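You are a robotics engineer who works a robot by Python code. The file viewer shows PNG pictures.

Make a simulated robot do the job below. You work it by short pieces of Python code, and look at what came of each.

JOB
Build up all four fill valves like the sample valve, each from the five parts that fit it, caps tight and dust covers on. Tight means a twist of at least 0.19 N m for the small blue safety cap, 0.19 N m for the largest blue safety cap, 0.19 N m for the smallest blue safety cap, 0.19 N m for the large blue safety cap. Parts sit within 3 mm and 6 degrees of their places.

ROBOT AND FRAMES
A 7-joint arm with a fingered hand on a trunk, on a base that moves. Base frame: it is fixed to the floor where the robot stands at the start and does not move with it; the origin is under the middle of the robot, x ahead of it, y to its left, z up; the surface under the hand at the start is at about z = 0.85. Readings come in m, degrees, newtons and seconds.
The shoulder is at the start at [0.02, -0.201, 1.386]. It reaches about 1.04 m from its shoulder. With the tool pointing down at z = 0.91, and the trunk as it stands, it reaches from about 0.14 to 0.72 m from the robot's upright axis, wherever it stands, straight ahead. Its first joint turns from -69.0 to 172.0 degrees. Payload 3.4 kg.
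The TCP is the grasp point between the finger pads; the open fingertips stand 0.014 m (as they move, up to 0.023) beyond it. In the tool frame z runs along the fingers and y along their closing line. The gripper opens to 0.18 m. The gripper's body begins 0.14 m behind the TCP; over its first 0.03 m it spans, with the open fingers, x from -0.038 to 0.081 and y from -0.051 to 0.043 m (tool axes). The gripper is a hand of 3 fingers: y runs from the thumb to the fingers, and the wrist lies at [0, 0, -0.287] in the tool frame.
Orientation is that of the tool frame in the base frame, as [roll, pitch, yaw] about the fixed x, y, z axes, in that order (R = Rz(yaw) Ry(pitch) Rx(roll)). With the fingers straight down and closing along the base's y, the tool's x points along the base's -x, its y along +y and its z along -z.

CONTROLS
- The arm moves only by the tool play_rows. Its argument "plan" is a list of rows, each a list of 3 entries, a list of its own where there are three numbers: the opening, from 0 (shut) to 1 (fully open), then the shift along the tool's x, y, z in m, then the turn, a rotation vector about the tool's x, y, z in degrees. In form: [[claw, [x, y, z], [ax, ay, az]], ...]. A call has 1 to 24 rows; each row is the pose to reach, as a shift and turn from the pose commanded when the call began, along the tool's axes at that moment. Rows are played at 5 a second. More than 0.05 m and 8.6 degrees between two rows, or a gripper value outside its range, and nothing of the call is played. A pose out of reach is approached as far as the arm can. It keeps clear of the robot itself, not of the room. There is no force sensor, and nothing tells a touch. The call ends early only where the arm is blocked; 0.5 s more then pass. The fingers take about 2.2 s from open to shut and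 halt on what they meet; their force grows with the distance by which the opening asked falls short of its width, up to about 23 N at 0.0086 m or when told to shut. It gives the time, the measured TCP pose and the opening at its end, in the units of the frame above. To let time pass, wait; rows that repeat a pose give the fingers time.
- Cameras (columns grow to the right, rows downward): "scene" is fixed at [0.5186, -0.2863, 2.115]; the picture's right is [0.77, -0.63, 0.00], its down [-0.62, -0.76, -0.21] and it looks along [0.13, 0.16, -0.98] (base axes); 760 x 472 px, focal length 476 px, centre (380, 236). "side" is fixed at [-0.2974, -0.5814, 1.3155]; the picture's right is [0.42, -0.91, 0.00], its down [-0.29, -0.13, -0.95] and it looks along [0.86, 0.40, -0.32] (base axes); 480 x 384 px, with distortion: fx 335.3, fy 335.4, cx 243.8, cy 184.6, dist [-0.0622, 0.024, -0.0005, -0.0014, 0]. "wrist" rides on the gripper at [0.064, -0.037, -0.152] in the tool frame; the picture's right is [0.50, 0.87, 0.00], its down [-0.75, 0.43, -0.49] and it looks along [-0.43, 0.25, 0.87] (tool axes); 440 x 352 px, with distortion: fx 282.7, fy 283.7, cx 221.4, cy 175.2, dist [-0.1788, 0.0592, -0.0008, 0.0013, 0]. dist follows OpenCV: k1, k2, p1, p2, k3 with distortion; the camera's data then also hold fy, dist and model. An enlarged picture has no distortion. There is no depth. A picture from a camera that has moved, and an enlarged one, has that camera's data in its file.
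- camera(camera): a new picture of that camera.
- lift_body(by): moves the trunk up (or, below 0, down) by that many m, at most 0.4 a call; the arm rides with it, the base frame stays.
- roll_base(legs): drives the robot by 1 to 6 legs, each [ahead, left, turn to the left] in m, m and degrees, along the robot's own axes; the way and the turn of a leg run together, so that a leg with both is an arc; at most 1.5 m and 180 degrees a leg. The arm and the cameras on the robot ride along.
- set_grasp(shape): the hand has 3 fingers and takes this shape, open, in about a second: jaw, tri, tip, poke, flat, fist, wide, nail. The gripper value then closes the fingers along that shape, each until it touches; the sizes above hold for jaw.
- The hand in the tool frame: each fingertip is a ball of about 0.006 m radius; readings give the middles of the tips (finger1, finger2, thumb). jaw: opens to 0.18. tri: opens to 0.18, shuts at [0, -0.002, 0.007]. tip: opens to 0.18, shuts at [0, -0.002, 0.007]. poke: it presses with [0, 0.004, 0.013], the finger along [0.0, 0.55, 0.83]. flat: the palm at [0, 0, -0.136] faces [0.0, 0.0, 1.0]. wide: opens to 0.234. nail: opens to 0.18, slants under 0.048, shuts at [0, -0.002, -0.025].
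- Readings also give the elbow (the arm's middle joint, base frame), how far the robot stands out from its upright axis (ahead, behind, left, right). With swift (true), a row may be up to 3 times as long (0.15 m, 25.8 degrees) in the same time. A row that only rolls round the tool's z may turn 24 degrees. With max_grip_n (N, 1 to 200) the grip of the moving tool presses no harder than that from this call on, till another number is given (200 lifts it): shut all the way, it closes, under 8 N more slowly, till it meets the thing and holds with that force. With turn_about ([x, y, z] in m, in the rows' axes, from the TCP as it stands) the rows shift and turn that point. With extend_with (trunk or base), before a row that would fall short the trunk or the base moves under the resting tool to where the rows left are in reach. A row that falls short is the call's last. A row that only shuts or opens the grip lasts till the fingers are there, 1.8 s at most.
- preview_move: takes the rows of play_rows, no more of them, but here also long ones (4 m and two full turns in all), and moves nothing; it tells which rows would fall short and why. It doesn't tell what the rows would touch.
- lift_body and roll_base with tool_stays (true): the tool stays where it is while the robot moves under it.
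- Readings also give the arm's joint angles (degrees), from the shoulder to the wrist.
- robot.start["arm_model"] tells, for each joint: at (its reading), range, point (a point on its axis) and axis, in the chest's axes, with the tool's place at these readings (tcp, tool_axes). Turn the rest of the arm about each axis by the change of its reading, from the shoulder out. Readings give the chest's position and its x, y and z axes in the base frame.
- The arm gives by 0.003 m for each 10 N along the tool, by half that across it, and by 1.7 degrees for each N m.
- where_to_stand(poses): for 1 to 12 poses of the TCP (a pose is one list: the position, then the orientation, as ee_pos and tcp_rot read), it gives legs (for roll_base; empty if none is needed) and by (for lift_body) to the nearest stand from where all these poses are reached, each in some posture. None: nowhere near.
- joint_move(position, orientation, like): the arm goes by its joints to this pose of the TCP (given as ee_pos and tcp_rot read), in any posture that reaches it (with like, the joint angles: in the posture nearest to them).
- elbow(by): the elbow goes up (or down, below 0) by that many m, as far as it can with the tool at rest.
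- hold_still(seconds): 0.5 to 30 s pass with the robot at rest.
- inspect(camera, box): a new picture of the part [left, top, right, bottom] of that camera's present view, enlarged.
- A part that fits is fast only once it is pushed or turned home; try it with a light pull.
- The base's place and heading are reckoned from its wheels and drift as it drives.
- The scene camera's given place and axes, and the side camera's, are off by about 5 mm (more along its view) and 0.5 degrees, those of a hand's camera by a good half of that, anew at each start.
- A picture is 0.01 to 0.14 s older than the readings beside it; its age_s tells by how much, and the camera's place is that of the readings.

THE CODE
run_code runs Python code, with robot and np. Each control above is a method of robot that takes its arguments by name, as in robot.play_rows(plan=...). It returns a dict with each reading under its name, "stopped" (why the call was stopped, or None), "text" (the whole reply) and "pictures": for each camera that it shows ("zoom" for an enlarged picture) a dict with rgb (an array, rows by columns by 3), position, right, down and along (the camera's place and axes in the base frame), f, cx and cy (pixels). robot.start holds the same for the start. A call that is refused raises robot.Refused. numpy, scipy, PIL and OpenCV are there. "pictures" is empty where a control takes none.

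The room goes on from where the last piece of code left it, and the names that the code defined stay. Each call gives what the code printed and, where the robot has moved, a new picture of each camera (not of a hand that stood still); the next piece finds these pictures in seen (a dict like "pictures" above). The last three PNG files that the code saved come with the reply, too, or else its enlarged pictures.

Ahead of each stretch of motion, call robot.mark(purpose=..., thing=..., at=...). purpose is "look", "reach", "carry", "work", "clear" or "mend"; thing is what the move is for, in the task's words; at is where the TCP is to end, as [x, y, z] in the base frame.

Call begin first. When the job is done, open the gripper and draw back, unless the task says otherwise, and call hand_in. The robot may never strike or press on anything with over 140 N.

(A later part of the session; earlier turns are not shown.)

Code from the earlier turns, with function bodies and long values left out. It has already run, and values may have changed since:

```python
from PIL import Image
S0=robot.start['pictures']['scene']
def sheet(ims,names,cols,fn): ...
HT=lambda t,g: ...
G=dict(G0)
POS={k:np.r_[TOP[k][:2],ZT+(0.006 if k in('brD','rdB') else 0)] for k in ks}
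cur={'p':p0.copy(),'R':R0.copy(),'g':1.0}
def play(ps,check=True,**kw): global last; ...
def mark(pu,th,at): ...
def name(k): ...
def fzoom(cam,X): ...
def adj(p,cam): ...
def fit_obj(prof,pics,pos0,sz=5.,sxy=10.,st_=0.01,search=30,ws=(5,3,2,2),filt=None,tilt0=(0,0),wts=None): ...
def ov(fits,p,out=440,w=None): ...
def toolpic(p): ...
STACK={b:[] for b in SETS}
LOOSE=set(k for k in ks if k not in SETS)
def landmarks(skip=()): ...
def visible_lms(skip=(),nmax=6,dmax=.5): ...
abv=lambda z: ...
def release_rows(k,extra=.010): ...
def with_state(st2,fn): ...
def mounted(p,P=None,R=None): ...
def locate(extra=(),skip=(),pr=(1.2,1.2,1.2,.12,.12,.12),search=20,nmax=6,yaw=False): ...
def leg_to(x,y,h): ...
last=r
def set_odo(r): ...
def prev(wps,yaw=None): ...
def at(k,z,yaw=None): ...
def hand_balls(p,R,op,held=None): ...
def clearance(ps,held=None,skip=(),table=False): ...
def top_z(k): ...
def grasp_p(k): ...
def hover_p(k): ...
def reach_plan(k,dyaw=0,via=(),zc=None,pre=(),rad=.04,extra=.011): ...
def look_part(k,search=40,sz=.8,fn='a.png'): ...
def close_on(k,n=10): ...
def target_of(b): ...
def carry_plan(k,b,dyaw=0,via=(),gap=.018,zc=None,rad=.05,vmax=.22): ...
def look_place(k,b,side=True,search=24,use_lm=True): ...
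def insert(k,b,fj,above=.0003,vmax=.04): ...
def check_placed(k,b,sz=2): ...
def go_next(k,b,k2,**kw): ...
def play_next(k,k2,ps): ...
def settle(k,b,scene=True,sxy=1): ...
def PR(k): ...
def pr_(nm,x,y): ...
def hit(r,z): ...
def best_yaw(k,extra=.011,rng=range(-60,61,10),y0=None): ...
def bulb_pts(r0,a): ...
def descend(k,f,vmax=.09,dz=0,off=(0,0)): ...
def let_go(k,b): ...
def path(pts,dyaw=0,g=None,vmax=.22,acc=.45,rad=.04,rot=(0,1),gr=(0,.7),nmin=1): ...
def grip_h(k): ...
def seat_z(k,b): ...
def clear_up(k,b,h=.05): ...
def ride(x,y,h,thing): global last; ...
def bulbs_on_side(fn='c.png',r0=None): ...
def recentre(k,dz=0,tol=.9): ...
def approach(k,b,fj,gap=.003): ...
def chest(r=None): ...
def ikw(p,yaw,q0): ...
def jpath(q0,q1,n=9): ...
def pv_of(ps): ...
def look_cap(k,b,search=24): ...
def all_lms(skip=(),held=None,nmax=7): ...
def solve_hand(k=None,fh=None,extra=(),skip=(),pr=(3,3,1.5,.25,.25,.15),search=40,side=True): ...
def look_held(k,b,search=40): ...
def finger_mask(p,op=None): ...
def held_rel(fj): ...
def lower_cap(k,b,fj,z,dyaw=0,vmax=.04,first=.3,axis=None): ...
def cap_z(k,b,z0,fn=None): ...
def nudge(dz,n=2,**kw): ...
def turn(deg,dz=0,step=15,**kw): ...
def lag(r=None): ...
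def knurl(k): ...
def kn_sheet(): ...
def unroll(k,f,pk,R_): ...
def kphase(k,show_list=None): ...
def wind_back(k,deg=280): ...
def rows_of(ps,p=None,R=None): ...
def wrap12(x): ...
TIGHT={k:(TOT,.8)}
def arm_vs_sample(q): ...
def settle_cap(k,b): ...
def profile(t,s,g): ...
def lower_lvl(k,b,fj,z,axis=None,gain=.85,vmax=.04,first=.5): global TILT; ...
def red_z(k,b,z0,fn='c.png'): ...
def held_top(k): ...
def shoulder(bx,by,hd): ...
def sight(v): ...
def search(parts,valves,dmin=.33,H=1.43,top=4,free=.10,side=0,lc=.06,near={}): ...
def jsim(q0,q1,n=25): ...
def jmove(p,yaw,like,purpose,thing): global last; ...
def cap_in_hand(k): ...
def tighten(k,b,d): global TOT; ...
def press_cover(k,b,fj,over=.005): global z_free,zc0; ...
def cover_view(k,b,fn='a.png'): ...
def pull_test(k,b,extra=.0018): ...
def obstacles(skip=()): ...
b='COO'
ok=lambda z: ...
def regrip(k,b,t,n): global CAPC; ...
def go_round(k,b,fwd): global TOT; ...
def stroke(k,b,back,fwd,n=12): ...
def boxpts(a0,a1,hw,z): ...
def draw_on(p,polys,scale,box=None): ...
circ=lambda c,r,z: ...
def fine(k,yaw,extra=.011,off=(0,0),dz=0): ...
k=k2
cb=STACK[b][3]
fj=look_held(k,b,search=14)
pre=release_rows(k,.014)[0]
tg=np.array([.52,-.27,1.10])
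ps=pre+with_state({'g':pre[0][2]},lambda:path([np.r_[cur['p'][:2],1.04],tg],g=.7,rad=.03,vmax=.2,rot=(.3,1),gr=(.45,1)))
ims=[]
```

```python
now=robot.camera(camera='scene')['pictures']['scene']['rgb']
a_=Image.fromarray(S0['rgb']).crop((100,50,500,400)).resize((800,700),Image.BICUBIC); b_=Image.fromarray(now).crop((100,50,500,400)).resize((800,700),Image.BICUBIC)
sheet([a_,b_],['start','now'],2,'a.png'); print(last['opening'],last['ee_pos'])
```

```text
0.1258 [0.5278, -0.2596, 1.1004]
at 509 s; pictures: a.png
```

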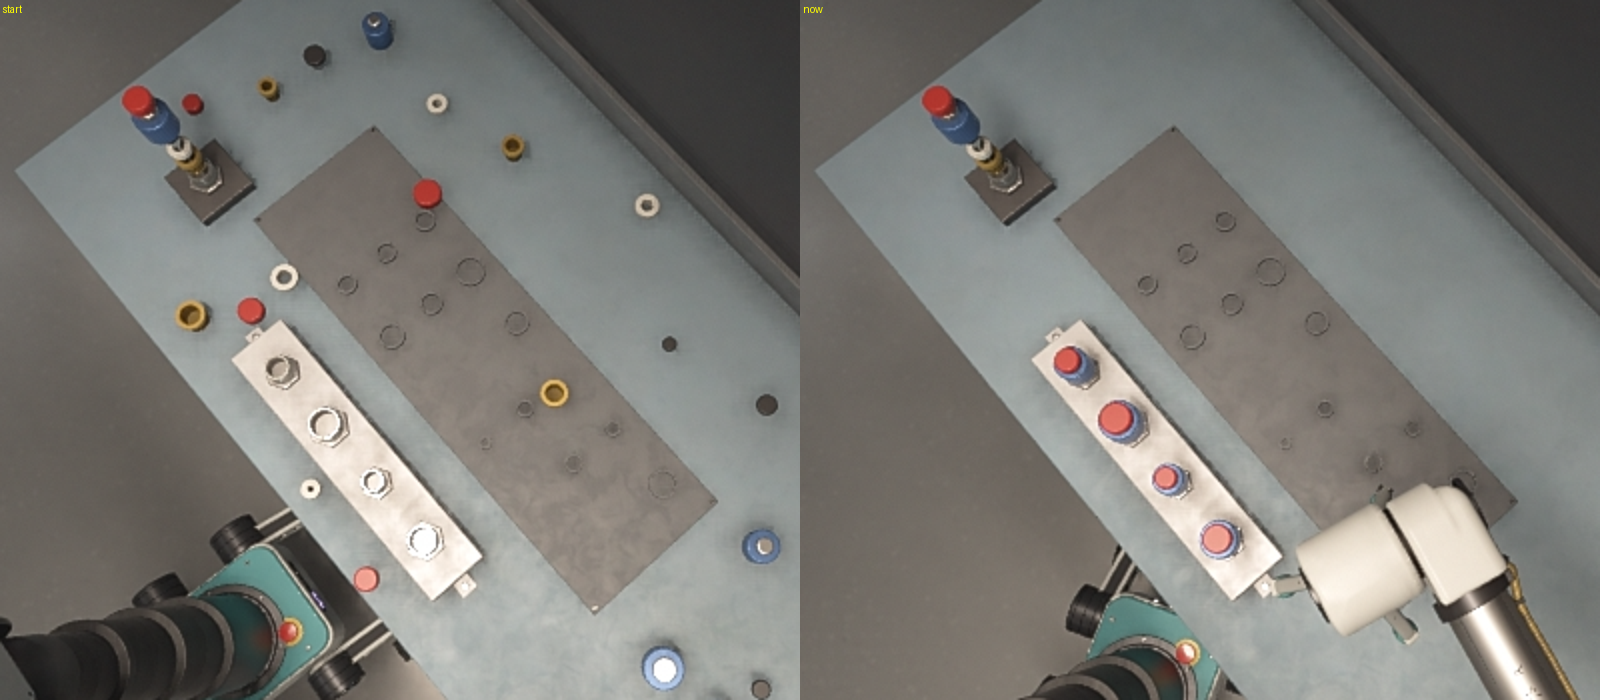

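Request:
hand_in()

```text
Handed in.
```

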